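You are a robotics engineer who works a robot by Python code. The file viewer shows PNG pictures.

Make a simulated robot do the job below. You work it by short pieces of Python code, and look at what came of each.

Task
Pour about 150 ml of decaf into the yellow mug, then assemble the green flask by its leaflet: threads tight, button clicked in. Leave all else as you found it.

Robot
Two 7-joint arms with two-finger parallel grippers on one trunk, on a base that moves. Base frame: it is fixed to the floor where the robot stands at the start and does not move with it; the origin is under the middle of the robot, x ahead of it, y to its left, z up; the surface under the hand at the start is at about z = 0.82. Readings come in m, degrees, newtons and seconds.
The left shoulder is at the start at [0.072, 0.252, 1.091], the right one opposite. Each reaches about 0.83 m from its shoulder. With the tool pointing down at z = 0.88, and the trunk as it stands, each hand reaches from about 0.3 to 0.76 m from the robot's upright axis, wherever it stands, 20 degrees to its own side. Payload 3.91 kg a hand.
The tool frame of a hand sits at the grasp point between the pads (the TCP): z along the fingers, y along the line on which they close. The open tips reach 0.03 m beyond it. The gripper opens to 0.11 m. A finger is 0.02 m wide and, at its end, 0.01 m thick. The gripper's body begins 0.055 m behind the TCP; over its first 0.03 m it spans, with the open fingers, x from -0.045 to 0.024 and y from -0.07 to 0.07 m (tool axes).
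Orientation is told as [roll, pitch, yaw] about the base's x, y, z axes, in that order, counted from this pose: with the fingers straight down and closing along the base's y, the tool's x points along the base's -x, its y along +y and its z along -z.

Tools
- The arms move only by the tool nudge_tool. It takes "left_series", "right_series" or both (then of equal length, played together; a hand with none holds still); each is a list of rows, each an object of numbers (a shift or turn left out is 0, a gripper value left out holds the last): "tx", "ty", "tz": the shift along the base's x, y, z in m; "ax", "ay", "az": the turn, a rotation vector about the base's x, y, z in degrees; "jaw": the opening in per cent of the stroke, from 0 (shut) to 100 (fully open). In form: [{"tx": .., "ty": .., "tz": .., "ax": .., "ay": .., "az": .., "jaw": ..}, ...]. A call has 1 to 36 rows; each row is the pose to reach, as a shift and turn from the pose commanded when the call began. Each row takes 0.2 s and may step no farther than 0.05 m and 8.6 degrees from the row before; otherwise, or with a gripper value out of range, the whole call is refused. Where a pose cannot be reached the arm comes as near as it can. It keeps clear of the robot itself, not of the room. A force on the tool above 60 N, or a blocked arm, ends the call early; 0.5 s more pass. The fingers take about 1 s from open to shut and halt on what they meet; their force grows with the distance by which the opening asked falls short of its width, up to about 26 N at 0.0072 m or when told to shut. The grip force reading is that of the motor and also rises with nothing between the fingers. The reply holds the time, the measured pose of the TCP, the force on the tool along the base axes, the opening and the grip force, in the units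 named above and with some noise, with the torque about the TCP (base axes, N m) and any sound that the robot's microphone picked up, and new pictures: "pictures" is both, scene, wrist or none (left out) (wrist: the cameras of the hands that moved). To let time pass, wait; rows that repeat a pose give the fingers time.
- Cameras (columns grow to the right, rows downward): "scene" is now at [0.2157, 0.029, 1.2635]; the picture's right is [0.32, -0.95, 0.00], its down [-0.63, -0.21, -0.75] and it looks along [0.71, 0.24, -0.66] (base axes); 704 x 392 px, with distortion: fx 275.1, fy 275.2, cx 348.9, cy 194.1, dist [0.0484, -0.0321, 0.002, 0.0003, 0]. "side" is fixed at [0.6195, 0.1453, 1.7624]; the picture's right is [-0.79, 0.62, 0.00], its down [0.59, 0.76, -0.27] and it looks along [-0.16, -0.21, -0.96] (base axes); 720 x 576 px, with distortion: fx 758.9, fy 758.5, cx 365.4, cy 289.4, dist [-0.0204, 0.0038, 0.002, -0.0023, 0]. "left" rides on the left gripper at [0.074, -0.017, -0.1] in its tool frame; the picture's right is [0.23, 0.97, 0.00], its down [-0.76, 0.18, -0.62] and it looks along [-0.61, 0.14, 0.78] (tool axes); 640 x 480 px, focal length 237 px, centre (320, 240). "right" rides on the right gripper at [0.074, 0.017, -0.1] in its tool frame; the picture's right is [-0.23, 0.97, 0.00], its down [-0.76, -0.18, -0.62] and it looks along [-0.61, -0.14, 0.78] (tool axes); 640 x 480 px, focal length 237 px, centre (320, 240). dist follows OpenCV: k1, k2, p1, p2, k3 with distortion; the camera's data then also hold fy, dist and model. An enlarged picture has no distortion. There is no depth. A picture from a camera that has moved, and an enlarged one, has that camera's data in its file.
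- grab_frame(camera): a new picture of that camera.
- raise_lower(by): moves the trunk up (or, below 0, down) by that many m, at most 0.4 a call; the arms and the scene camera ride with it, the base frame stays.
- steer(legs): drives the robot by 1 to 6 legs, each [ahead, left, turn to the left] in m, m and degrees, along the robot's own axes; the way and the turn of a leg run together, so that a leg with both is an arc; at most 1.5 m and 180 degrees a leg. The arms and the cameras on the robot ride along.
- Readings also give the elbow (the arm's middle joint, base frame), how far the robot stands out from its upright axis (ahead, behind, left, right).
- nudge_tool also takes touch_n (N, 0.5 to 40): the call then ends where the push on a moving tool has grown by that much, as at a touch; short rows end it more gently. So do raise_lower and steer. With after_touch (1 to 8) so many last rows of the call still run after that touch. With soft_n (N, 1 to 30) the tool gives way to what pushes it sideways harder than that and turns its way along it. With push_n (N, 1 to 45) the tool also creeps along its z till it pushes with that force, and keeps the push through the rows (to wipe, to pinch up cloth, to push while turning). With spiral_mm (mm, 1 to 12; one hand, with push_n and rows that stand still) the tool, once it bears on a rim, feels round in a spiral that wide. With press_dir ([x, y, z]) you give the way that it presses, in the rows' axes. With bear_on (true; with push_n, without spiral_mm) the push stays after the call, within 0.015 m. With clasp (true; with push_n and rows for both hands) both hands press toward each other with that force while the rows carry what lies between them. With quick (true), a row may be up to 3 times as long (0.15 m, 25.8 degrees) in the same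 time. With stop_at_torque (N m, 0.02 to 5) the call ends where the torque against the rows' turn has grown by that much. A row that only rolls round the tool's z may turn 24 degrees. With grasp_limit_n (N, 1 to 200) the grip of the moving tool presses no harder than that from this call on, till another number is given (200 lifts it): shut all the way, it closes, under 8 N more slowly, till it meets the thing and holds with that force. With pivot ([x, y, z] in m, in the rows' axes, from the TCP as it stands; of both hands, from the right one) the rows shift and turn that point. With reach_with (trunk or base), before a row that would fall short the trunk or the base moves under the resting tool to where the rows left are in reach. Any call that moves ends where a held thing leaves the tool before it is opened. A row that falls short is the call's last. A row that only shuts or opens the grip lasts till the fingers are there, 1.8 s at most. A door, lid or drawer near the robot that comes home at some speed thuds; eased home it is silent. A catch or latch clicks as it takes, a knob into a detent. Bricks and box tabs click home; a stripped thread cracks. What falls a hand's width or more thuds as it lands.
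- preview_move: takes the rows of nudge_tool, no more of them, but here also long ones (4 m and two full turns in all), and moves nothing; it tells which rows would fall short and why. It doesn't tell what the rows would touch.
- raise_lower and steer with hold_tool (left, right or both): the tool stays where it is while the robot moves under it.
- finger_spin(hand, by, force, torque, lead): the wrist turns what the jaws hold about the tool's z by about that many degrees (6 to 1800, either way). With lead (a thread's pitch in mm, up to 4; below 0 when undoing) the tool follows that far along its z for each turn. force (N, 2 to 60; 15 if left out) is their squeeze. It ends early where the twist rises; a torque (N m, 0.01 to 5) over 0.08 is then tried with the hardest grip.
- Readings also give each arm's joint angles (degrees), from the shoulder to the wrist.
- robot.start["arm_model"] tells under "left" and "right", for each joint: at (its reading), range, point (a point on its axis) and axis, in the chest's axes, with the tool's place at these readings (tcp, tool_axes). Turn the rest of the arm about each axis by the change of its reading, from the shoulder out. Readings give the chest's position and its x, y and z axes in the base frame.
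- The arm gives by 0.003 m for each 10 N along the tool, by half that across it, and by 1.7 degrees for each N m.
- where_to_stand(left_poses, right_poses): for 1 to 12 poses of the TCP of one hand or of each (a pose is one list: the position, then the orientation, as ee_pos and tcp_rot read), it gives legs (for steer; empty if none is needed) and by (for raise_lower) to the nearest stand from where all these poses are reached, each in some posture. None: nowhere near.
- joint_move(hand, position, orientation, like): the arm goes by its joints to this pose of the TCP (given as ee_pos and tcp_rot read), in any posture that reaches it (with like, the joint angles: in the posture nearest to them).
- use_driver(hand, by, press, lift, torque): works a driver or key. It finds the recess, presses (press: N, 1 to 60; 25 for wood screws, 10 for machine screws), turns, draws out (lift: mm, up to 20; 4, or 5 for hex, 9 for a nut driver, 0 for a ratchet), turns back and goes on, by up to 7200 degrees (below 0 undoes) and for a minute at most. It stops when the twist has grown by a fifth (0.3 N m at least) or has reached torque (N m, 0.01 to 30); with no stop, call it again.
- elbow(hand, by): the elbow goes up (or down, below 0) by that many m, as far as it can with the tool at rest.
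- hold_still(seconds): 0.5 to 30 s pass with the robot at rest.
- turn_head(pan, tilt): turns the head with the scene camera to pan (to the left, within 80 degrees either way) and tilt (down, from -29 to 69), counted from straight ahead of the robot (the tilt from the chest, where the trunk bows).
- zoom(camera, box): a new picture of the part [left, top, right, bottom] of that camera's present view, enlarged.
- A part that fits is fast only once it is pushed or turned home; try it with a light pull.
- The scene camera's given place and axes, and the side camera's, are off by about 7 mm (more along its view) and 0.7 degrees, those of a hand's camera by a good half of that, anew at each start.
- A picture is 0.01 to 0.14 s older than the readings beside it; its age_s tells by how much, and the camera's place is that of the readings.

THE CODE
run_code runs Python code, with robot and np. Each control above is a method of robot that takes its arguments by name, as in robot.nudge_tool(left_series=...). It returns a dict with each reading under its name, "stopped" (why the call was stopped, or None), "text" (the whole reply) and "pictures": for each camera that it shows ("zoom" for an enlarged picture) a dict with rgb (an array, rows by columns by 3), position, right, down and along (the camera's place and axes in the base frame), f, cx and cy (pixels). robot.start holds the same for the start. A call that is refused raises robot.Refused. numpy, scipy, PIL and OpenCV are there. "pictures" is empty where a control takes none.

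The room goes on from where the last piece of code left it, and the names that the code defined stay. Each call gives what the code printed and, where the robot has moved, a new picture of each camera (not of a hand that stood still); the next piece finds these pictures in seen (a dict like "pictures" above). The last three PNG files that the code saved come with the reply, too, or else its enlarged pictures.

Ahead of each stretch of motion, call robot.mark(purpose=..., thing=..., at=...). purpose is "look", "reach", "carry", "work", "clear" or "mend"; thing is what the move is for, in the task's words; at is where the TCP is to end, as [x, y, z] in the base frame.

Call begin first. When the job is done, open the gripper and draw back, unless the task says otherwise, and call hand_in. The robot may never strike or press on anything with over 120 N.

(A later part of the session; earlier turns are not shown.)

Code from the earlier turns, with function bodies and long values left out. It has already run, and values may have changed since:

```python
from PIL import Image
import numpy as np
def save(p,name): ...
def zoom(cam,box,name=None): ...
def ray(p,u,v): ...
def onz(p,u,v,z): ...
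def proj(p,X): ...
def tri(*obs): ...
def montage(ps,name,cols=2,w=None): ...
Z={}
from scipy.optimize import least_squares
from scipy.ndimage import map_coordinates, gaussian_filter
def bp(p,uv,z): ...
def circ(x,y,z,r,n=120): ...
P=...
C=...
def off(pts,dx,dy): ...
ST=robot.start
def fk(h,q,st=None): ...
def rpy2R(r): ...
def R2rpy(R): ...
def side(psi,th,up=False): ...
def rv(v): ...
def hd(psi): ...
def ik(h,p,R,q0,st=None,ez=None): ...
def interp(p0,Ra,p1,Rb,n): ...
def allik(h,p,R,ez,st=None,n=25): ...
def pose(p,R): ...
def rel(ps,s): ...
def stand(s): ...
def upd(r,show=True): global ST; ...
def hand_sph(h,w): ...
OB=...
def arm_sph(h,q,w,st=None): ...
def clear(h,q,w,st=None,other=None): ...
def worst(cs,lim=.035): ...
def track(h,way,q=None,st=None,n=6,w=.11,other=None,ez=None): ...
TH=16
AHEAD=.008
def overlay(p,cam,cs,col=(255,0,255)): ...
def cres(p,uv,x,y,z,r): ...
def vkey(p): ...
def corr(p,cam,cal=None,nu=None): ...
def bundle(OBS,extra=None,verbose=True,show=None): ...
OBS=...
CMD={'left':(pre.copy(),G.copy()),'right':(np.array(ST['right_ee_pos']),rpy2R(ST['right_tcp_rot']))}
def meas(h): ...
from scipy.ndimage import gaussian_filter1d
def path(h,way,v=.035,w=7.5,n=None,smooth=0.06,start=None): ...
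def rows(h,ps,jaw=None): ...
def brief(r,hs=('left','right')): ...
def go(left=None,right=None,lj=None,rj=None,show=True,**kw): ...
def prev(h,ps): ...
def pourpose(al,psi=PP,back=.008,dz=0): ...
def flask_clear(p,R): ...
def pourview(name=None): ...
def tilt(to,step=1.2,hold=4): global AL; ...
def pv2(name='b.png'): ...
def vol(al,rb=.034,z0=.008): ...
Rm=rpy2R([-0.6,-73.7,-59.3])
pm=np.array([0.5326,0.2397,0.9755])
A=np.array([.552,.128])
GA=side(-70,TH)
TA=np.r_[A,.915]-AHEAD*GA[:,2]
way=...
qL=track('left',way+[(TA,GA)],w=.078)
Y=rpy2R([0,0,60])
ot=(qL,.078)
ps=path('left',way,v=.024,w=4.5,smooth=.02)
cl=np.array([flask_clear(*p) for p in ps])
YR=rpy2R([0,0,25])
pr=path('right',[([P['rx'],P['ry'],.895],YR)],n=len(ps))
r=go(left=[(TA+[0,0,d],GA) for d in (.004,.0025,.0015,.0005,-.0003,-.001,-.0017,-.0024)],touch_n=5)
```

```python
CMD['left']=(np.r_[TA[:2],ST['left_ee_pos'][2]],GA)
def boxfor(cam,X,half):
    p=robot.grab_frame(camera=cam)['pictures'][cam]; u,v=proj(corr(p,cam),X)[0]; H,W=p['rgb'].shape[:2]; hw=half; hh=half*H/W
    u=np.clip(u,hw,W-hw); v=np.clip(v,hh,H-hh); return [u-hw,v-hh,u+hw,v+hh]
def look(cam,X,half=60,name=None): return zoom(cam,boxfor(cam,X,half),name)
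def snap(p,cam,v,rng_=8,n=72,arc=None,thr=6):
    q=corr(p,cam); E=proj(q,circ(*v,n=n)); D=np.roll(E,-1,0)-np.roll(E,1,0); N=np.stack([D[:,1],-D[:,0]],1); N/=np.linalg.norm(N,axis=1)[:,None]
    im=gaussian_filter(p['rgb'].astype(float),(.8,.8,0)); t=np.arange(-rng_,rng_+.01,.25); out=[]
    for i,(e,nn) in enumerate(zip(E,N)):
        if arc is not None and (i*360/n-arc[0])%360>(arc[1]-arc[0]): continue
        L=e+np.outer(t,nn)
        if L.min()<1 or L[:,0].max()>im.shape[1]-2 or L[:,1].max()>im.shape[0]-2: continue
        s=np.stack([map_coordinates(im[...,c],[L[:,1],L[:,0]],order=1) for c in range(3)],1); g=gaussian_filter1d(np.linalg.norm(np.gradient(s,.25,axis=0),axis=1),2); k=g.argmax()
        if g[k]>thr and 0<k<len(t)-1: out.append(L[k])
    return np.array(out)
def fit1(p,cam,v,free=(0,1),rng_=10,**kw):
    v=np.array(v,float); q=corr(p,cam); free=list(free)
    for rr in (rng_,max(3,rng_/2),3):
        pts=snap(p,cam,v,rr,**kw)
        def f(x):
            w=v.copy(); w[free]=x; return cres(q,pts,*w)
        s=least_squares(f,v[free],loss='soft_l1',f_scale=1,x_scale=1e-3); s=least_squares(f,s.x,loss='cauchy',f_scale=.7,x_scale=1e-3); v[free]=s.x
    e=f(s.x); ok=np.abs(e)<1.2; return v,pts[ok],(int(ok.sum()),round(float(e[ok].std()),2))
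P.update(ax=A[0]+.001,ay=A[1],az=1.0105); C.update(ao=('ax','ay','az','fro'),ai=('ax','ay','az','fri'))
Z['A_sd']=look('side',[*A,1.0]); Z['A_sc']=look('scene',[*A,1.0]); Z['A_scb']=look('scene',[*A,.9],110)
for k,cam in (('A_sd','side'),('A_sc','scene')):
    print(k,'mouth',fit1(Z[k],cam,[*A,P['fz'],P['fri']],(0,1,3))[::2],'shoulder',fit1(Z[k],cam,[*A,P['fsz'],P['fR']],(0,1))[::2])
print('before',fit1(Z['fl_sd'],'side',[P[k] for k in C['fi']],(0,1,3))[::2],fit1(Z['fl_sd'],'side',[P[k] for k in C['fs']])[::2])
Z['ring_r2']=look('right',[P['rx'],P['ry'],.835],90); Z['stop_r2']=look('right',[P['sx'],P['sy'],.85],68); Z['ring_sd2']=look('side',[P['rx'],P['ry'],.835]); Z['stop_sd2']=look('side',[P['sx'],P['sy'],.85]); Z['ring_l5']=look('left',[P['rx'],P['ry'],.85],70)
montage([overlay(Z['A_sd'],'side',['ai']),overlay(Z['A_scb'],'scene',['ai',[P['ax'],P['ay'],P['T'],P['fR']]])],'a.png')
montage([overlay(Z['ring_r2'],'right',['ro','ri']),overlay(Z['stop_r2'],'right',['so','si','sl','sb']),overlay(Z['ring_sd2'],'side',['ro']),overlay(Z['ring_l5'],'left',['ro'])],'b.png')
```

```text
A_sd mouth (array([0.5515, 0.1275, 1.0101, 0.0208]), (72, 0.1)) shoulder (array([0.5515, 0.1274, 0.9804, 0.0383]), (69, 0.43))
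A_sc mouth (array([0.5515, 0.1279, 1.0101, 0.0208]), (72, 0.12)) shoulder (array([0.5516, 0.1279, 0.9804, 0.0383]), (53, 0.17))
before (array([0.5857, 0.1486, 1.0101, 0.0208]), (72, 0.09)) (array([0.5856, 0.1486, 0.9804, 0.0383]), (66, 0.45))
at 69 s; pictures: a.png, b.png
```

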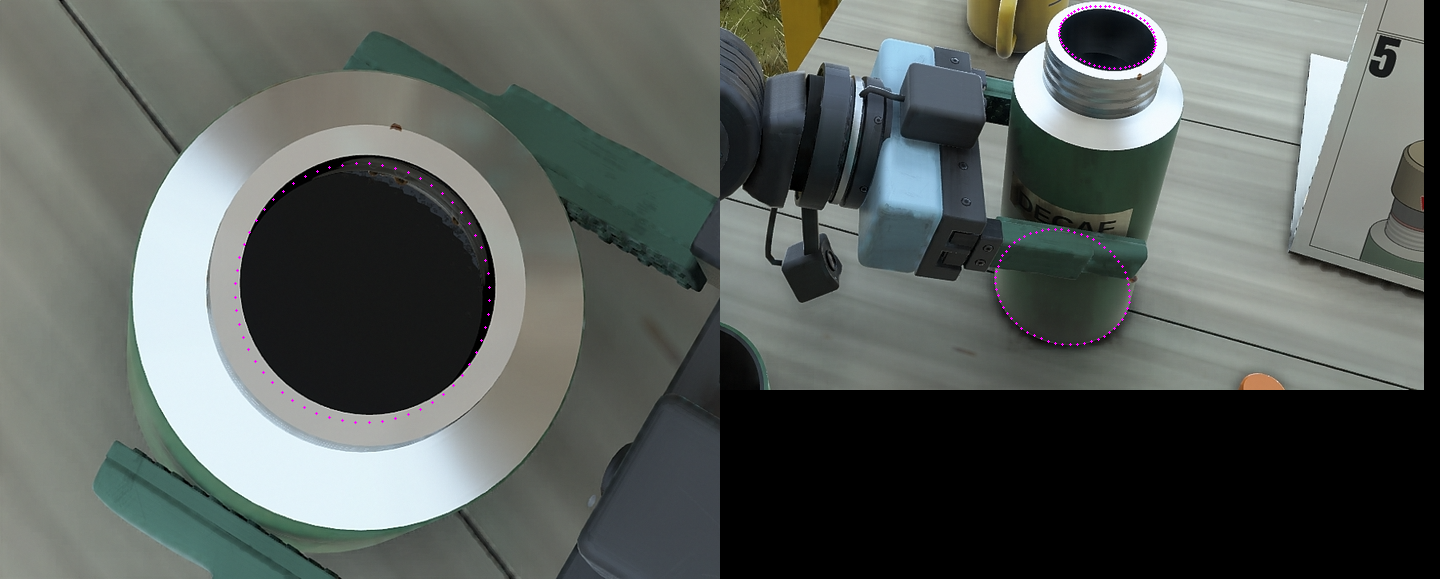

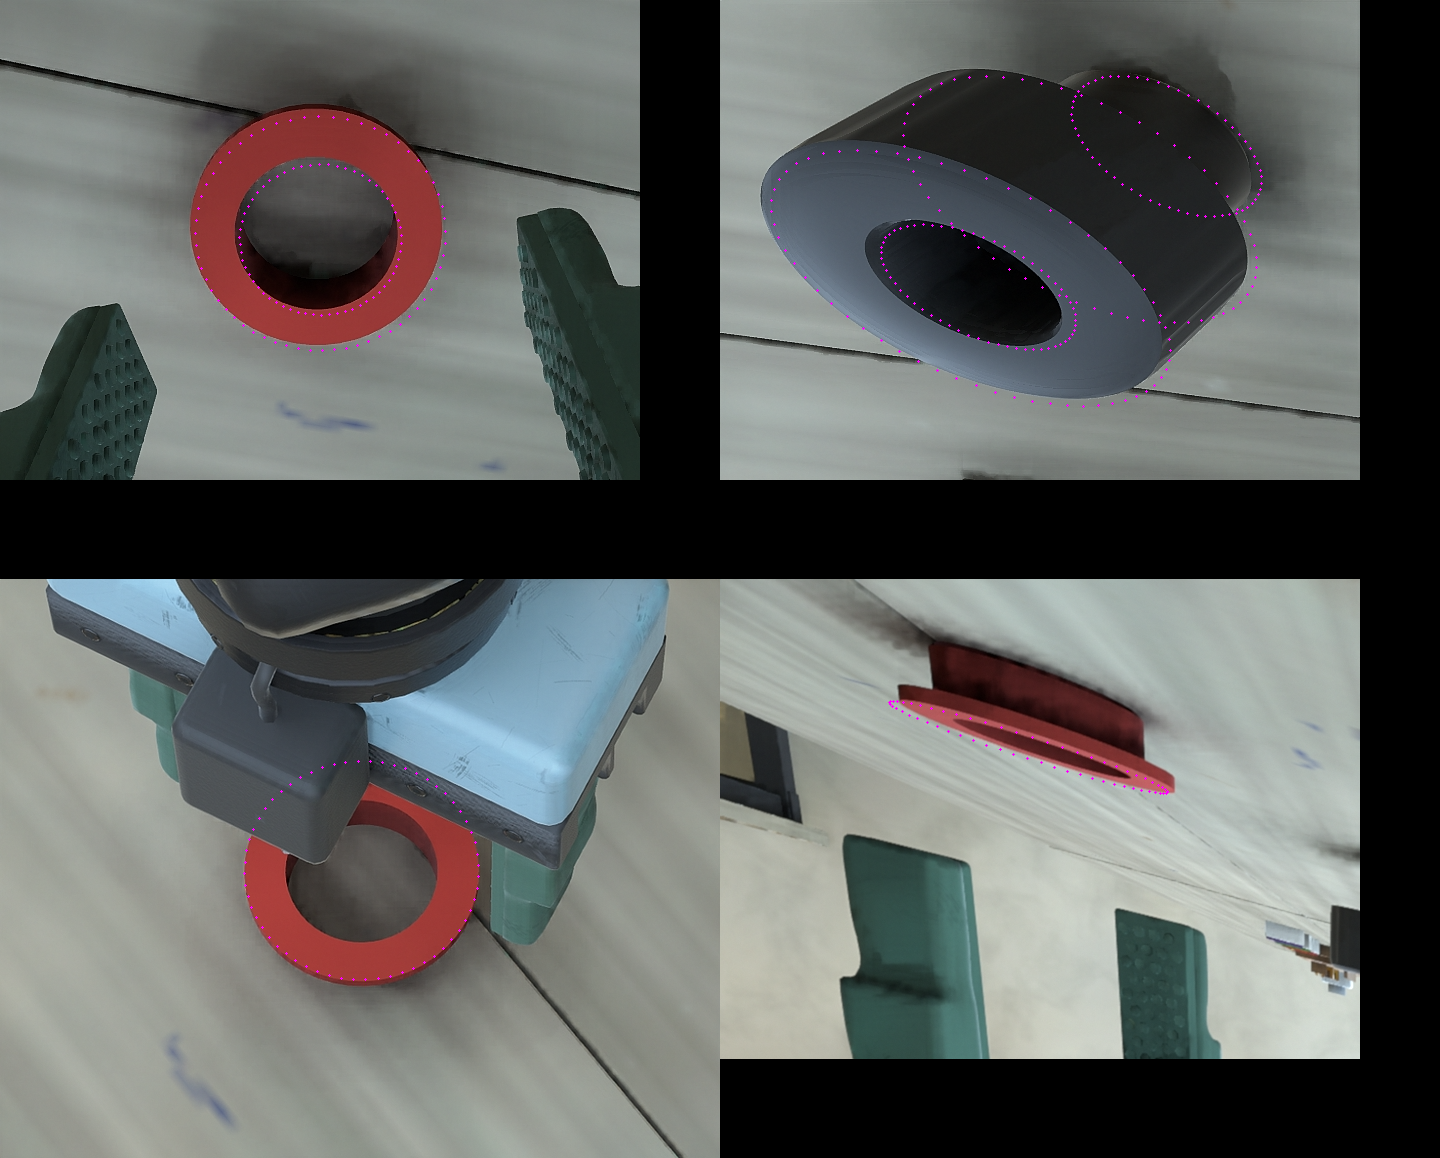

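```python
def auto(cam,pic,c,rng_=12,**kw):
    v,pts,info=fit1(Z[pic],cam,[P[k] for k in C[c]],(0,1,3),rng_,**kw); print(pic,c,v,info,end=' | '); return (cam,pic,c,pts[::max(1,len(pts)//18)])
P.update(ax=.5515,ay=.1277,az=1.0101)
NEW=[]
for o in OBS:
    if o[2] in('fi','wo','wi','go','bt','ri','ro','so','si') and o[1] not in ('stop_l3','cups_sd','stop_sd','fl_r'): NEW.append(auto(*o[:3],rng_=3))
    else: NEW.append(o)
OBS=NEW
OBS+=[auto('side','A_sd','ai'),auto('scene','A_sc','ai',5),auto('right','ring_r2','ri'),auto('right','stop_r2','so',16),auto('side','stop_sd2','so',8),auto('side','stop_sd2','si',6),
 ('left','ring_l5','ro',off([(899,699),(1175,792)],720,579)),('left','ring_l5','ri',off([(954,720),(1131,778),(1050,738),(1040,756)],720,579))]
print(); bundle(OBS)
```

```text
fl_sd fi [0.5857 0.1486 1.0101 0.0208] (72, 0.09) | mouth_sc fi [0.5856 0.1489 1.0101 0.0208] (72, 0.18) | wc_l wo [0.3737 0.1129 0.8691 0.0319] (71, 0.26) | wc_l wi [0.3737 0.1129 0.8691 0.0288] (67, 0.17) | wc_sc wo [0.374  0.1132 0.8691 0.0319] (72, 0.13) | wc_sc wi [0.374  0.1132 0.8691 0.0289] (72, 0.12) | gc_l go [0.392  0.2702 0.8974 0.0388] (68, 0.2) | gc_sc go [0.392  0.2709 0.8974 0.0389] (65, 0.21) | but_sc bt [0.5075 0.0194 0.8437 0.0102] (59, 0.39) | but_r bt [0.5072 0.0191 0.8437 0.0102] (48, 0.2) | but_sd bt [0.5073 0.0192 0.8437 0.0101] (64, 0.13) | but_l bt [0.5073 0.0191 0.8437 0.0102] (61, 0.25) | stop_sc so [ 0.4755 -0.3309  0.8624  0.0257] (68, 0.22) | stop_sc si [ 0.4762 -0.3318  0.8624  0.0126] (66, 0.27) | stop_r so [ 0.4755 -0.3308  0.8624  0.0257] (66, 0.26) | stop_r si [ 0.4757 -0.332   0.8624  0.0126] (65, 0.27) | ring_sc ro [ 0.4035 -0.1552  0.8353  0.0256] (61, 0.16) | ring_sc ri [ 0.4035 -0.1552  0.8353  0.0166] (72, 0.11) | ring_r ro [ 0.4035 -0.1553  0.8353  0.0256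] (69, 0.16) | ring_r ri [ 0.4035 -0.1554  0.8353  0.0166] (72, 0.16) | mug_sc2 fi [0.5857 0.1489 1.0101 0.0208] (72, 0.15) | but_sc2 bt [0.5076 0.0194 0.8437 0.0102] (59, 0.42) | but_l2 bt [0.5075 0.0189 0.8437 0.0102] (62, 0.29) | gc_sc2 go [0.3921 0.2706 0.8974 0.0389] (66, 0.24) | gc_l2 go [0.3921 0.2703 0.8974 0.0387] (70, 0.24) | A_sd ai [0.5515 0.1275 1.0101 0.0208] (72, 0.1) | A_sc ai [0.5516 0.1279 1.0101 0.0208] (72, 0.11) | ring_r2 ri [ 0.4023 -0.1564  0.8353  0.0166] (72, 0.13) | stop_r2 so [ 0.4742 -0.3321  0.8624  0.0257] (62, 0.46) | stop_sd2 so [ 0.4759 -0.3312  0.8624  0.0258] (64, 0.24) | stop_sd2 si [ 0.4757 -0.332   0.8624  0.0125] (67, 0.52) | 
fx=0.5849(0.8)  fy=0.1468(1.0)  fz=1.0080(0.9)  fro=0.0258(0.1)  fri=0.0208(0.1)  fsz=0.9783(0.9)  fR=0.0383(0.1)  T=0.8187(1.0)  wx=0.3726(0.7)  wy=0.1107(1.0)  wz=0.8674(0.9)  wro=0.0320(0.1)  wri=0.0288(0.1)  gx=0.3906(0.8)  gy=0.2682(1.1)  gz=0.8957(1.0)  gro=0.0388(0.1)  gri=0.0352(0.1)  bx=0.5065(0.7)  by=0.0169(1.0)  bz=0.8415(0.9)  brt=0.0102(0.0)  br=0.0109(0.2)  sx=0.4755(0.8)  sy=-0.3348(1.3)  sz=0.8598(1.0)  sro=0.0258(0.1)  sri=0.0127(0.1)  sz2=0.8383(1.1)  srb=0.0150(0.4)  rx=0.4029(0.7)  ry=-0.1582(1.1)  rz=0.8325(0.9)  rro=0.0257(0.1)  rri=0.0167(0.1)  mx=0.7733(1.3)  my=0.2070(1.1)  mz=0.9032(1.0)  mro=0.0400(0.2)  mri=0.0357(0.2)  mlz=0.8638(1.2)  ax=0.5507(0.8)  ay=0.1255(1.0)  az=1.0083(1.2)
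{'scene': array([ 0.0111,  0.008 , -0.0035,  0.0077,  0.001 ,  0.0041]), 'side': array([ 0.0012,  0.0004,  0.0002,  0.0031,  0.0034, -0.0007]), 'left': array([-0.0013, -0.003 ,  0.0041,  0.0032,  0.0025, -0.0036]), 'right': array([ 0.0013, -0.0001,  0.0008,  0.0022, -0.0049, -0.0036])}
cost 85.37602439911636
stop_r so [ 0.4 -0.6 -1.5 -2.  -1.9 -2.2]
stop_r si [-0.6 -0.   0.9  2.5  2.1  2.1]
fl_l3 fs [-1.7  2.3]
ring_l5 ri [-0.5 -1.  -3.6 -1.9]
at 69 s; pictures: none, as the robot has not moved
```

```python
print(ST['right_ee_pos'],ST['right_tcp_rot'],CMD['right'][0])
tg=np.array([P['rx'],P['ry'],.8575])
pr=path('right',[(tg,YR)],v=.015)
robot.mark(purpose='reach',thing='red seal ring',at=[float(v) for v in tg])
pl=interp(*CMD['left'],CMD['left'][0]-[0,0,.0007],GA,len(pr))
r=go(right=pr,left=pl)
z=look('left',[P['rx'],P['ry'],.84],60,'a.png'); Z['ring_r3']=look('right',[P['rx'],P['ry'],.835],100); Image.fromarray(overlay(Z['ring_r3'],'right',['ro','ri'])).save('b.png')
```

```text
[0.4034, -0.1557, 0.8962] [0.2, 0.2, 24.7] [ 0.4035 -0.1552  0.895 ]
t: 70.7
left_ee_pos: [0.5505, 0.1359, 0.9166]
left_tcp_rot: [-0.2, -74.1, -70.0]
left_contact_force: [0.9, 0.3, 0.2]
left_moment: [0.06, 0.1, 0.02]
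left_gripper_width: 0.0776
left_finger_force: 25.8
left_joint angles: [101.9, 48.1, -89.4, 113.9, 94.1, -9.7, -21.4]
left_elbow: [0.3455, 0.5761, 1.0156]
right_ee_pos: [0.4018, -0.1593, 0.8558]
right_tcp_rot: [0.2, 0.2, 24.7]
right_contact_force: [0.6, 0.2, 0.1]
right_moment: [-0.01, 0.05, 0.0]
right_gripper_width: 0.0679
right_finger_force: 0.1
right_joint angles: [111.4, 63.7, -89.9, 136.0, -98.3, 87.3, -132.3]
right_elbow: [0.2825, -0.4413, 1.0653]
left joints allow a turn about the tool's z of: [150.0, -250.0]
right joints allow a turn about the tool's z of: [300.0, -40.0]
chest position: [0.092, 0.0943, 1.1008]
stops so far: 1
at 71 s; pictures: scene, right, side, a.png, b.png
```

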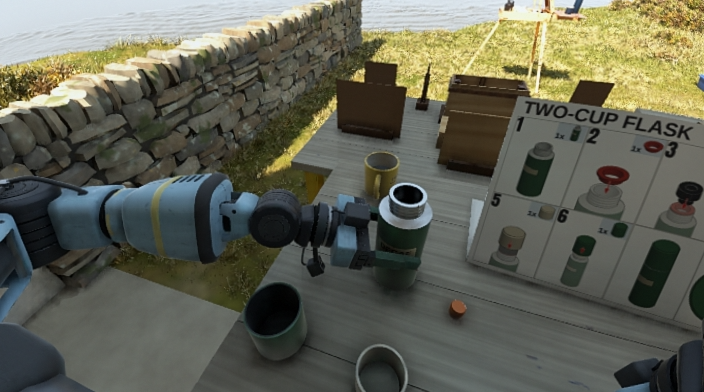

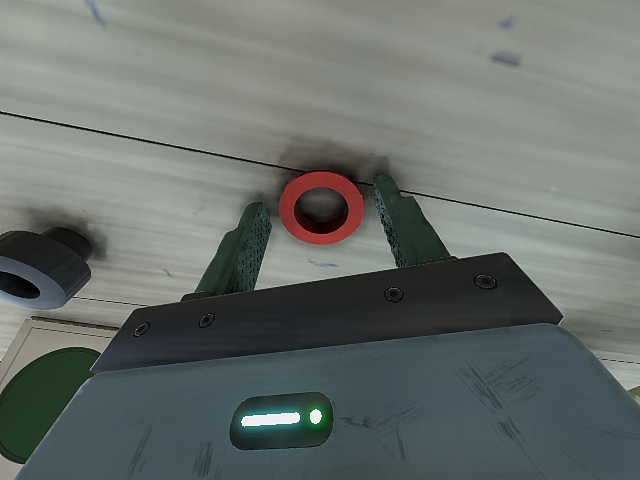

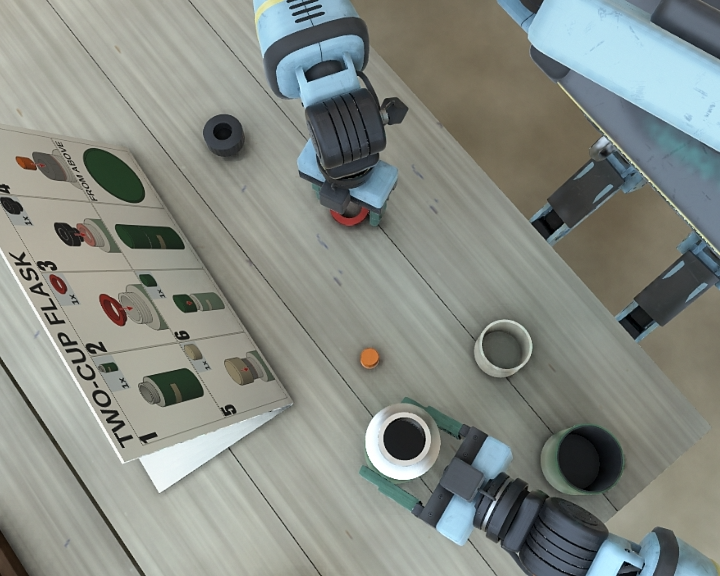

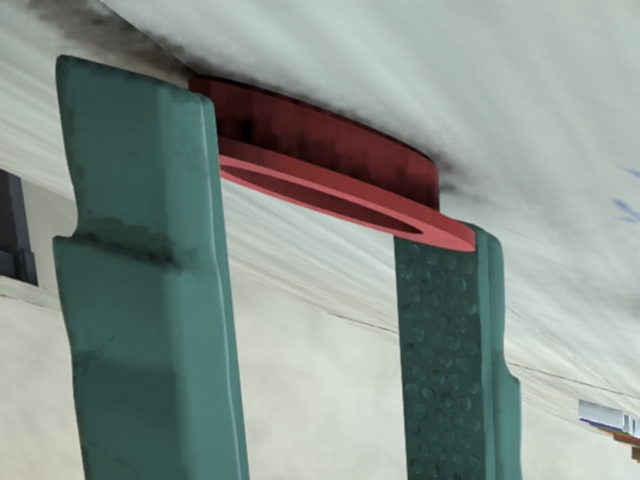

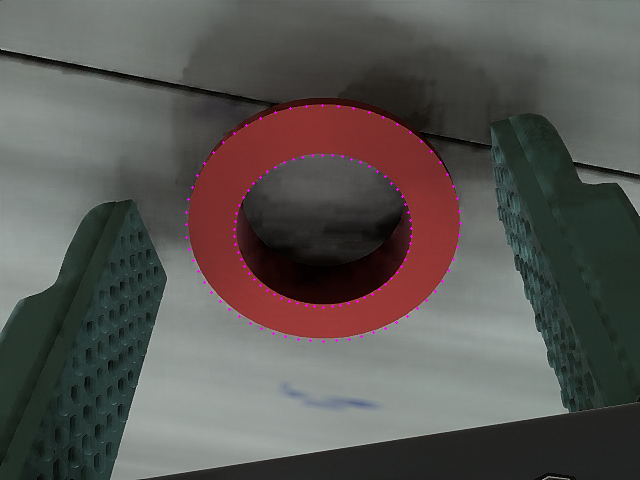

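```python
OBS+=[auto('right','ring_r3','ri',5)]
tg2=tg+[0,0,.0013]
r=go(right=[(tg2,YR),(tg2,YR)],rj={1:0},grasp_limit_n=18)
look('left',[P['rx'],P['ry'],.84],60,'a.png'); zz=look('right',[P['rx'],P['ry'],.835],100,'b.png')
v,_,info=fit1(zz,'right',[P[k] for k in C['ri']],(0,1,2)); p,R=meas('right'); print(v,info,'in tool',R.T@(v[:3]-p))
```

```text
ring_r3 ri [ 0.4024 -0.1581  0.8325  0.0165] (72, 0.15) | t: 71.7
right_ee_pos: [0.4014, -0.1584, 0.858]
right_tcp_rot: [0.2, 0.2, 24.7]
right_contact_force: [0.3, 0.5, -0.1]
right_moment: [0.03, -0.01, 0.01]
right_gripper_width: 0.0508
right_finger_force: 17.4
right_joint angles: [111.6, 63.8, -89.7, 136.0, -98.0, 87.4, -132.3]
right_elbow: [0.28, -0.446, 1.0631]
right joints allow a turn about the tool's z of: [300.0, -40.0]
chest position: [0.092, 0.0943, 1.1008]
stops so far: 1
[ 0.4041 -0.1576  0.8333  0.0167] (72, 0.23) in tool [-0.0029 -0.0005  0.0247]
at 72 s; pictures: scene, right, side, a.png, b.png
```

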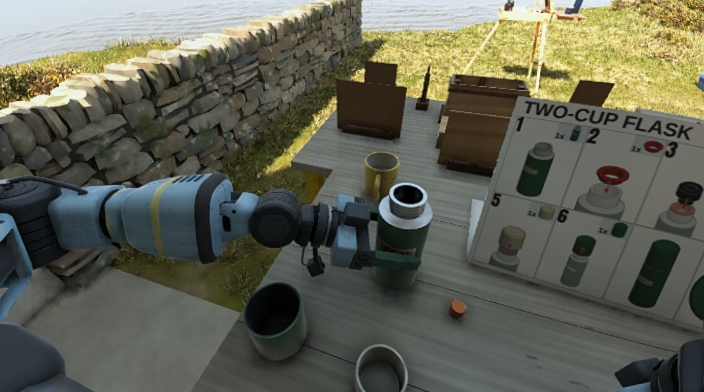

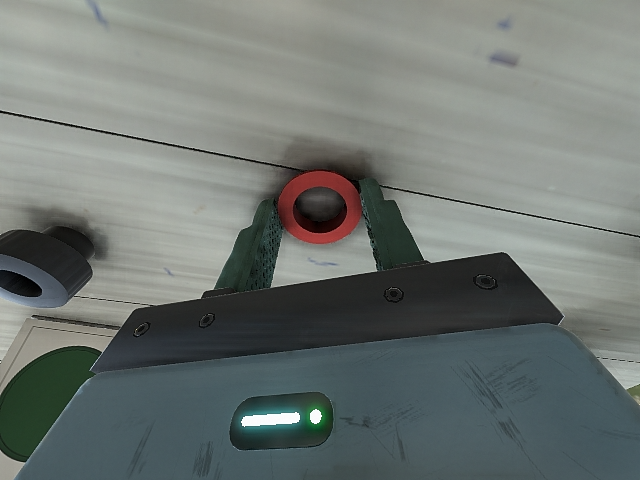

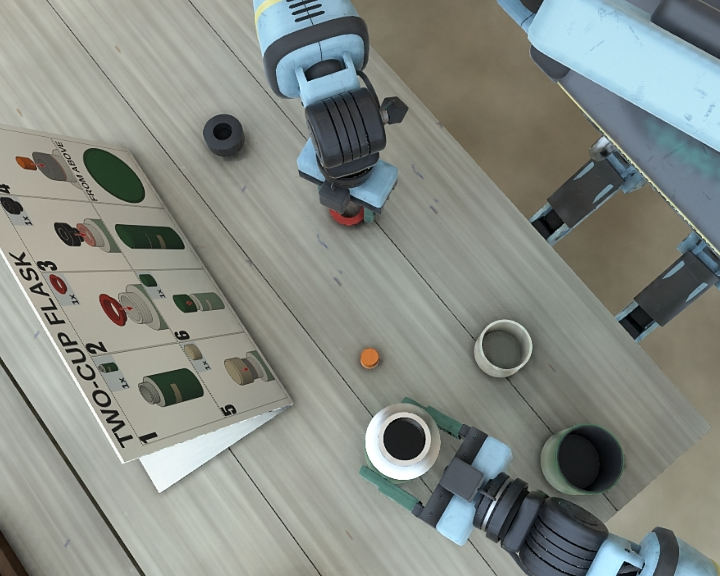

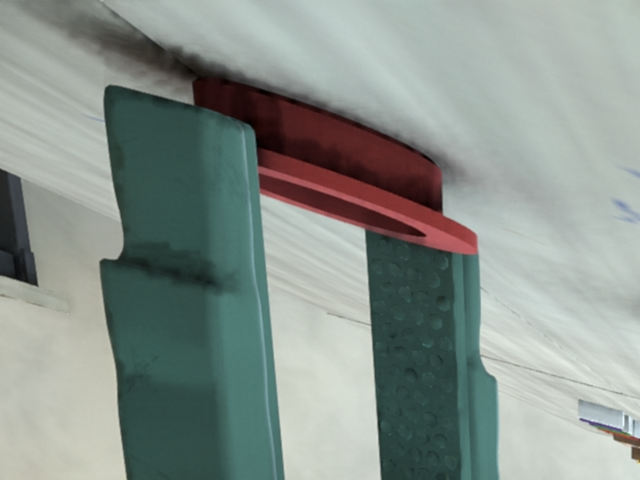

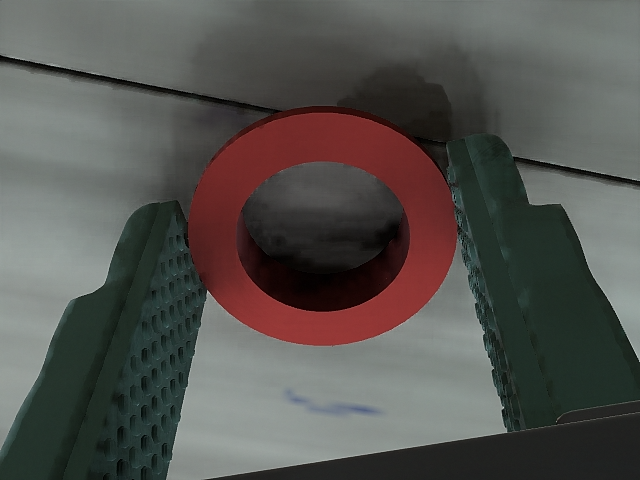

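```python
A=np.array([P['ax'],P['ay']]); YF=rpy2R([0,0,45])
o_=YF@np.array([-.0025,-.0003,0]); tg=np.r_[A-o_[:2],1.060]
pr=path('right',[(tg2+[0.003,0.005,.05],YR),([.47,-.02,1.07],rpy2R([0,0,38])),(tg+[-.005,-.008,.025],YF),(tg,YF)],v=.032,smooth=.04)
print(len(pr),[ (round(np.hypot(*(p[:2]-A)),3),round(p[2],3)) for p,_ in pr[-7:]],prev('right',pr))
robot.mark(purpose='carry',thing='red seal ring',at=[float(tg[0]),float(tg[1]),1.037])
r=go(right=pr)
zr=look('right',[*A,1.02],100); zc_=look('scene',[*A,1.02],60)
p,R=meas('right'); c=p+R@[-.0025,-.0003,.025]
for z_,cam in ((zr,'right'),(zc_,'scene')):
    print(cam,'ring',fit1(z_,cam,[*c,P['rri']],(0,1,2),8)[::2],'shoulder',fit1(z_,cam,[*A,P['fsz'],P['fR']],(0,1),8)[::2],'mouth',fit1(z_,cam,[*A,P['fz'],P['fri']],(0,1),8)[::2])
montage([overlay(zr,'right',['ai',[*c,P['rri']]]),overlay(zc_,'scene',['ai',[*c,P['rri']]])],'a.png')
```

```text
16 [(np.float64(0.15), np.float64(1.07)), (np.float64(0.119), np.float64(1.075)), (np.float64(0.089), np.float64(1.078)), (np.float64(0.058), np.float64(1.08)), (np.float64(0.027), np.float64(1.081)), (np.float64(0.008), np.float64(1.07)), (np.float64(0.003), np.float64(1.06))] every row is in reach
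t: 75.3
right_ee_pos: [0.5478, 0.1234, 1.056]
right_tcp_rot: [0.1, -0.1, 44.5]
right_contact_force: [-0.1, -0.4, 0.0]
right_moment: [0.03, 0.03, 0.03]
right_gripper_width: 0.0494
right_finger_force: 15.6
right_joint angles: [135.8, 4.6, -84.1, 75.1, -76.7, 100.6, -152.0]
right_elbow: [0.429, -0.1531, 1.1844]
right joints allow a turn about the tool's z of: [350.0, -20.0]
chest position: [0.0921, 0.0942, 1.1007]
stops so far: 1
right ring (array([0.5498, 0.1247, 1.0316, 0.0167]), (72, 0.23)) shoulder (array([0.5515, 0.1275, 0.9783, 0.0383]), (34, 0.53)) mouth (array([0.5511, 0.1264, 1.008 , 0.0208]), (16, 0.68))
scene ring (array([0.5474, 0.1227, 1.0311, 0.0167]), (53, 0.26)) shoulder (array([0.5498, 0.1257, 0.9783, 0.0383]), (31, 0.27)) mouth (array([0.55  , 0.1256, 1.008 , 0.0208]), (45, 0.13))
at 75 s; pictures: scene, right, side, a.png
```

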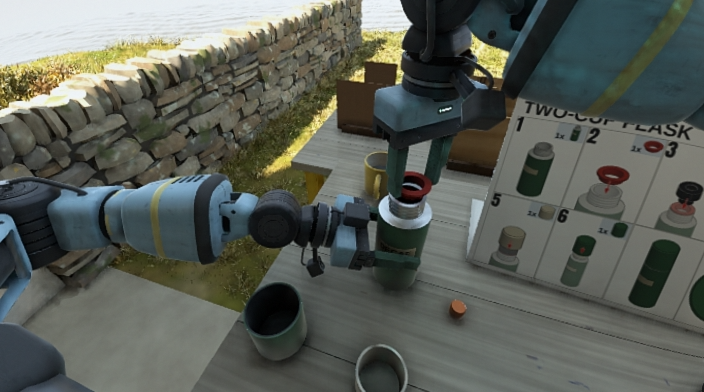

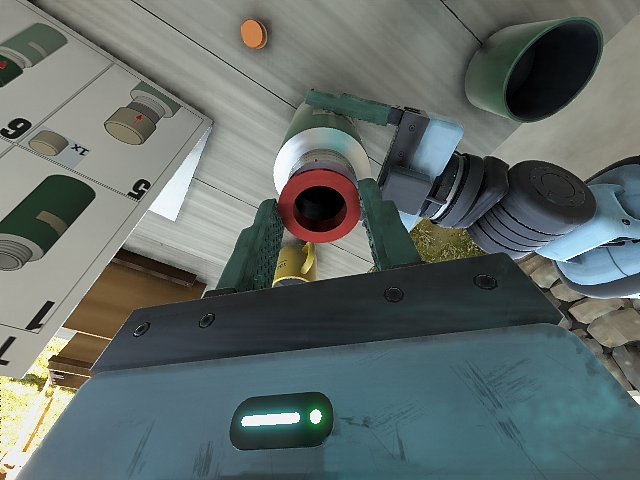

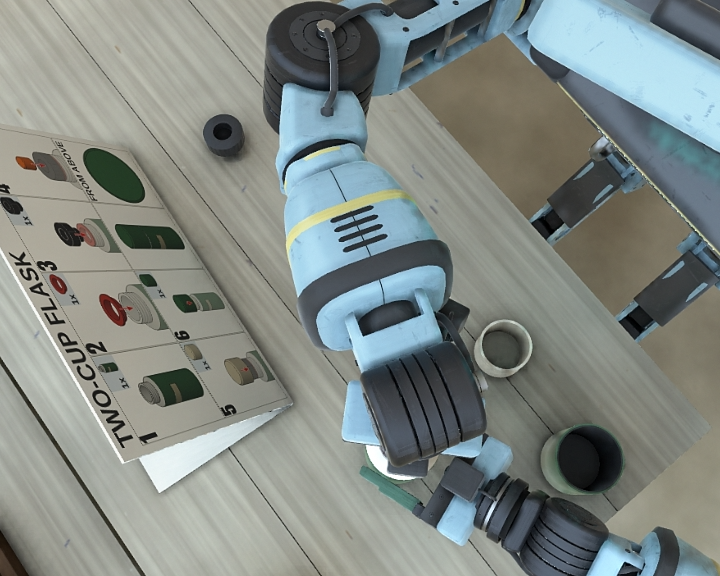

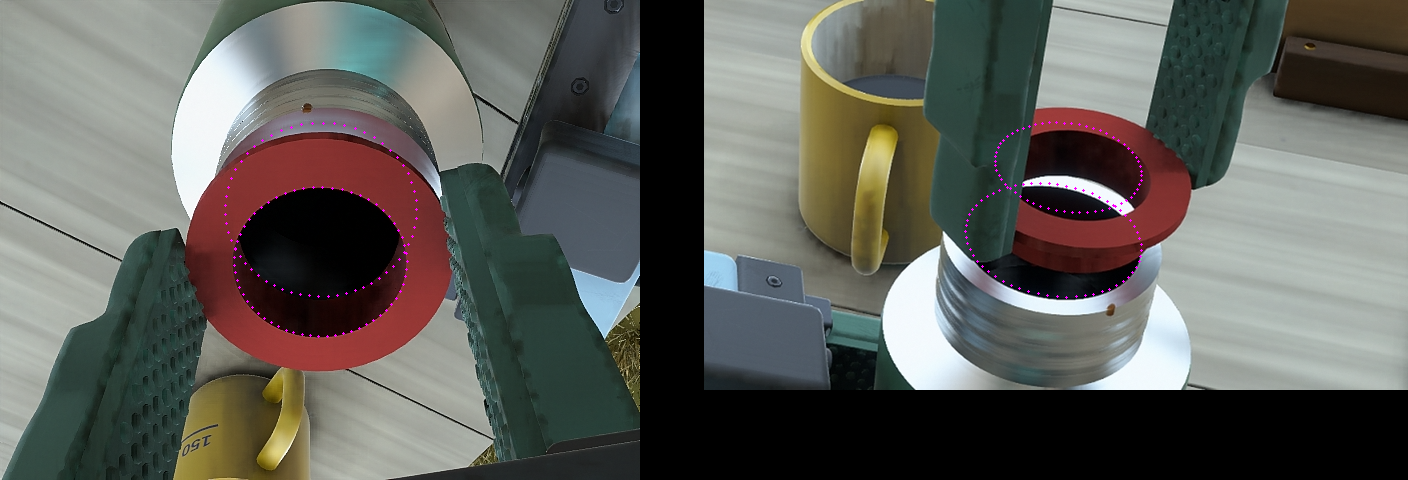

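```python
def rel_(h,d,n=3,R=None):
    p,Ra=CMD[h]; return interp(p,Ra,p+np.array(d),Ra if R is None else R,n)
r=go(right=rel_('right',[.0021,.0027,-.006],3))
def chk():
    zr=look('right',[*A,1.02],100); zc_=look('scene',[*A,1.02],60)
    p,R=meas('right'); c=p+R@[-.0025,-.0003,.025]
    for z_,cam,d in ((zr,'right',0),(zc_,'scene',np.array([-.002,-.002,0]))):
        print(cam,'ring',fit1(z_,cam,[*(c+d),P['rri']],(0,1,2),8)[::2],'shoulder',fit1(z_,cam,[*A,P['fsz'],P['fR']],(0,1),8)[::2])
    montage([zr,zc_],'a.png')
chk(); print(CMD['right'][0])
```

```text
t: 76.4
right_ee_pos: [0.5497, 0.1258, 1.0528]
right_tcp_rot: [0.1, -0.2, 44.5]
right_contact_force: [-0.4, 0.7, -0.2]
right_moment: [0.0, -0.03, 0.01]
right_gripper_width: 0.0494
right_finger_force: 15.0
right_joint angles: [135.4, 4.2, -84.3, 74.6, -77.1, 100.2, -152.1]
right_elbow: [0.4277, -0.1546, 1.1809]
right joints allow a turn about the tool's z of: [350.0, -20.0]
chest position: [0.092, 0.0942, 1.1007]
stops so far: 1
right ring (array([0.5521, 0.1283, 1.0262, 0.0167]), (71, 0.22)) shoulder (array([0.5517, 0.1284, 0.9783, 0.0383]), (18, 0.17))
scene ring (array([0.5501, 0.1254, 1.0265, 0.0167]), (56, 0.24)) shoulder (array([0.55  , 0.1257, 0.9783, 0.0383]), (30, 0.23))
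[0.5508 0.1266 1.054 ]
at 76 s; pictures: scene, right, side, a.png
```

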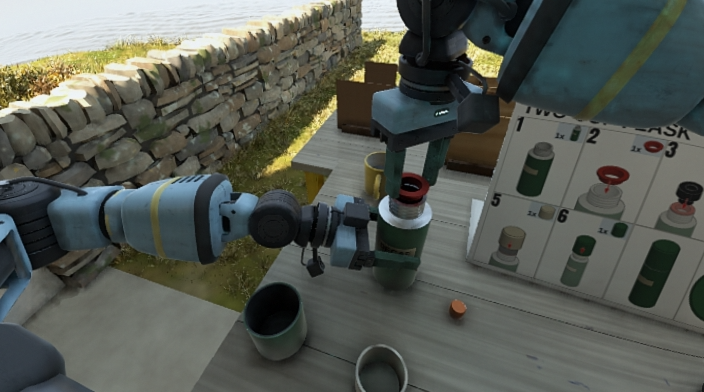

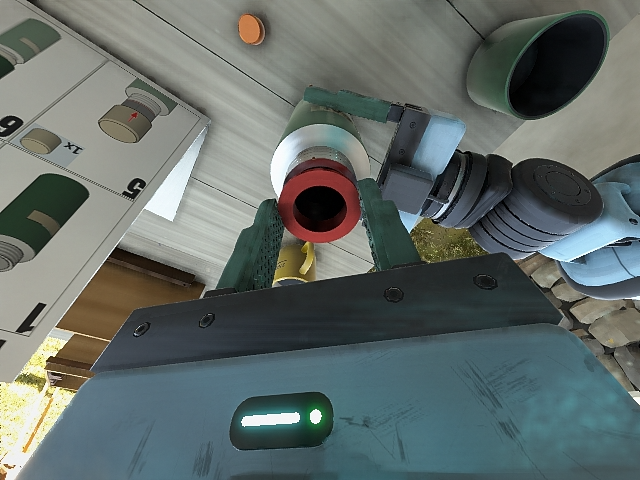

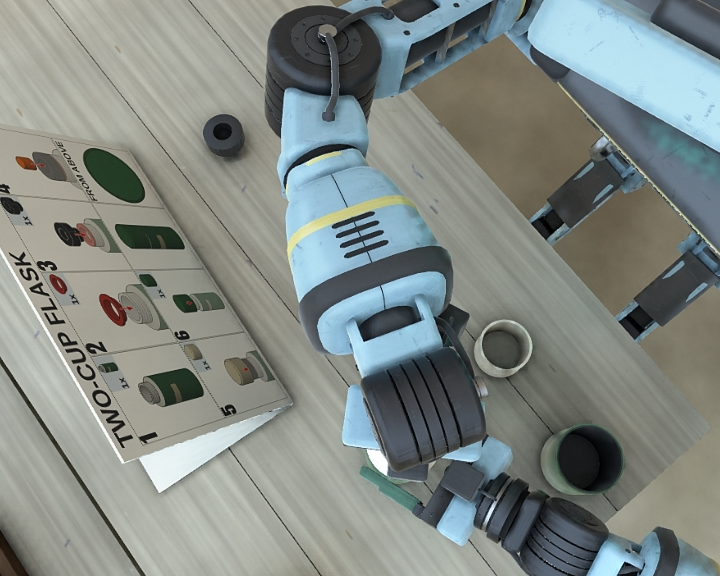

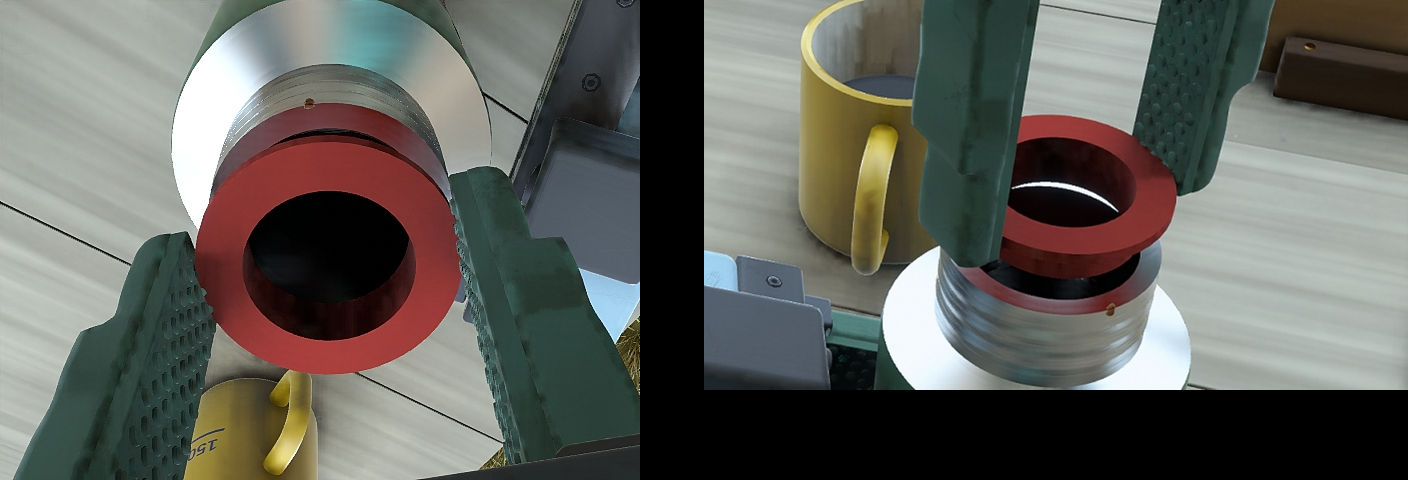

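```python
robot.mark(purpose='work',thing='red seal ring',at=[.5508,.1266,1.038])
c0=CMD['right'][0].copy()
r=go(right=rel_('right',[0,0,-.017],9),touch_n=8,show=('left','right'))
chk()
```

```text
t: 79.1
left_ee_pos: [0.55, 0.1361, 0.916]
left_tcp_rot: [-0.2, -74.2, -70.0]
left_contact_force: [0.3, -0.4, -1.3]
left_moment: [-0.08, 0.08, 0.02]
left_gripper_width: 0.0776
left_finger_force: 25.8
left_joint angles: [101.6, 48.3, -89.2, 114.0, 94.5, -9.6, -22.1]
left_elbow: [0.3395, 0.5758, 1.0119]
right_ee_pos: [0.5501, 0.1267, 1.0393]
right_tcp_rot: [0.1, -0.2, 44.5]
right_contact_force: [0.3, 0.0, 0.6]
right_moment: [-0.03, 0.01, 0.03]
right_gripper_width: 0.0494
right_finger_force: 14.9
right_joint angles: [134.2, 4.6, -84.8, 75.7, -77.9, 99.2, -151.7]
right_elbow: [0.4312, -0.153, 1.1741]
right joints allow a turn about the tool's z of: [350.0, -20.0]
chest position: [0.092, 0.0943, 1.1007]
stops so far: 1
stopped in row 9 (right hand): the force on the tool changed by as much as was asked; the commanded pose now lies on the row's line, as far along as the tool got
right ring (array([0.5516, 0.1267, 1.0144, 0.0167]), (72, 0.21)) shoulder (array([0.5511, 0.1271, 0.9783, 0.0383]), (24, 0.28))
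scene ring (array([0.5502, 0.1253, 1.0139, 0.0167]), (55, 0.27)) shoulder (array([0.5499, 0.1258, 0.9783, 0.0383]), (27, 0.18))
at 79 s; pictures: scene, right, side, a.png
```

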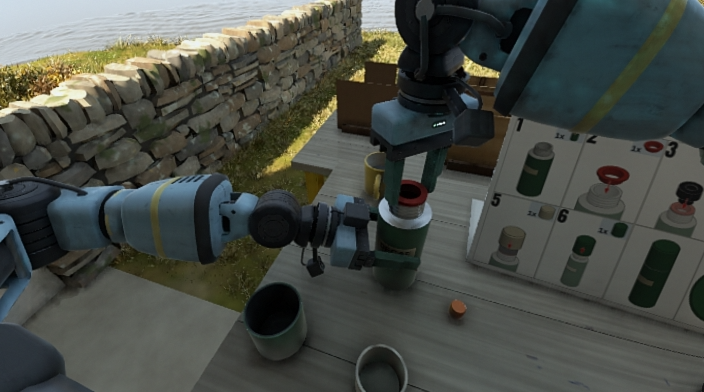

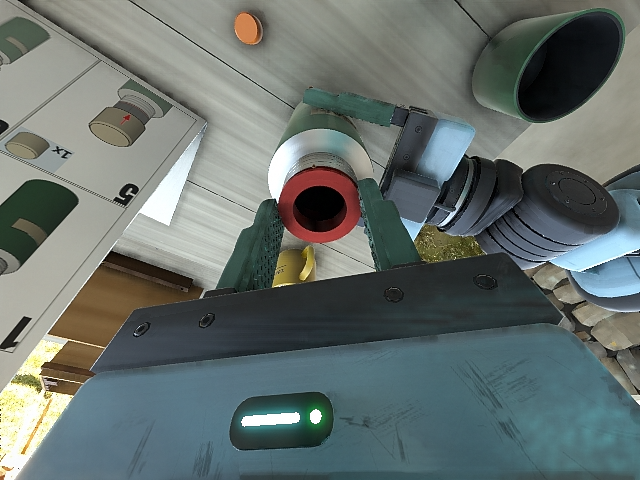

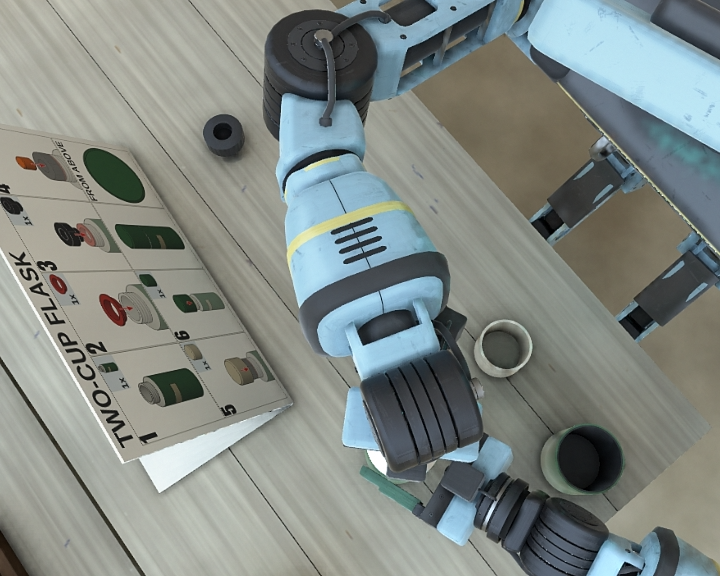

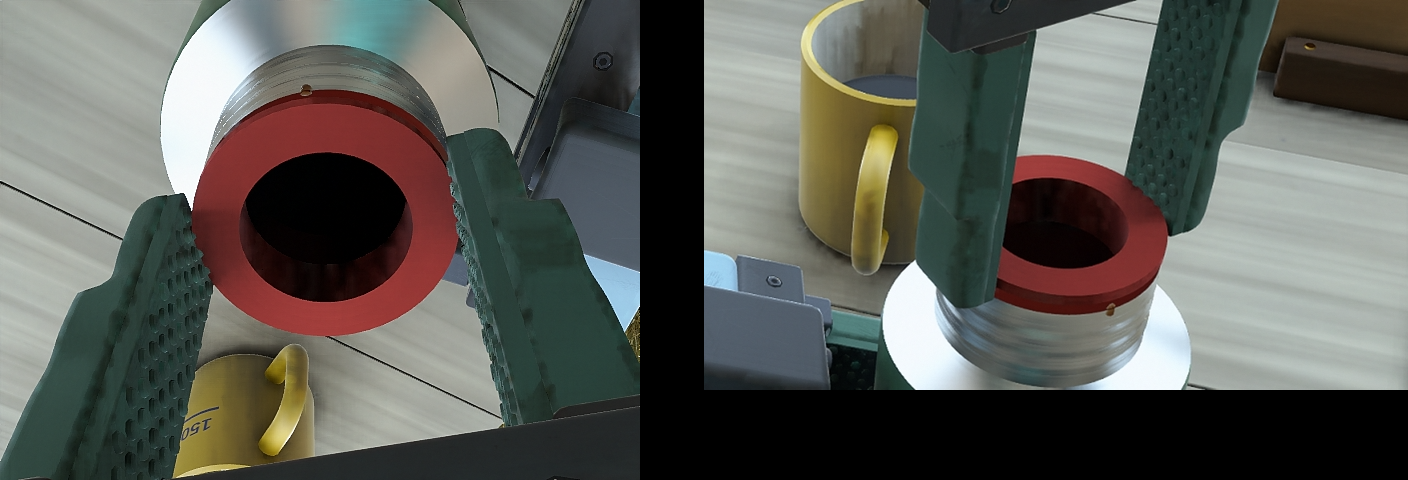

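```python
CMD['right']=(np.r_[c0[:2],ST['right_ee_pos'][2]],YF)
robot.mark(purpose='clear',thing='red seal ring',at=[.5508,.1266,1.052])
r=go(right=[CMD['right']]+rel_('right',[0,0,.012],2),rj={0:56})
zr=look('right',[*A,1.02],100); zc_=look('scene',[*A,1.02],60)
for z_,cam in ((zr,'right'),(zc_,'scene')):
    print(cam,'ring',fit1(z_,cam,[*A,1.012,P['rri']],(0,1,2),10)[::2],'shoulder',fit1(z_,cam,[*A,P['fsz'],P['fR']],(0,1),8)[::2])
montage([zr,zc_],'a.png')
```

```text
t: 80.4
right_ee_pos: [0.5506, 0.1256, 1.053]
right_tcp_rot: [0.1, -0.2, 44.5]
right_contact_force: [-0.6, -0.6, 0.0]
right_moment: [-0.03, 0.04, 0.05]
right_gripper_width: 0.0614
right_finger_force: 0.1
right_joint angles: [135.2, 4.1, -84.1, 74.6, -77.3, 100.3, -152.1]
right_elbow: [0.4314, -0.1497, 1.1819]
right joints allow a turn about the tool's z of: [350.0, -20.0]
chest position: [0.0921, 0.0943, 1.1007]
stops so far: 1
right ring (array([0.5516, 0.1274, 1.0121, 0.0167]), (72, 0.13)) shoulder (array([0.5511, 0.1279, 0.9783, 0.0383]), (33, 0.48))
scene ring (array([0.5512, 0.1253, 1.0105, 0.0167]), (72, 0.09)) shoulder (array([0.55  , 0.1258, 0.9783, 0.0383]), (27, 0.14))
at 80 s; pictures: scene, right, side, a.png
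```

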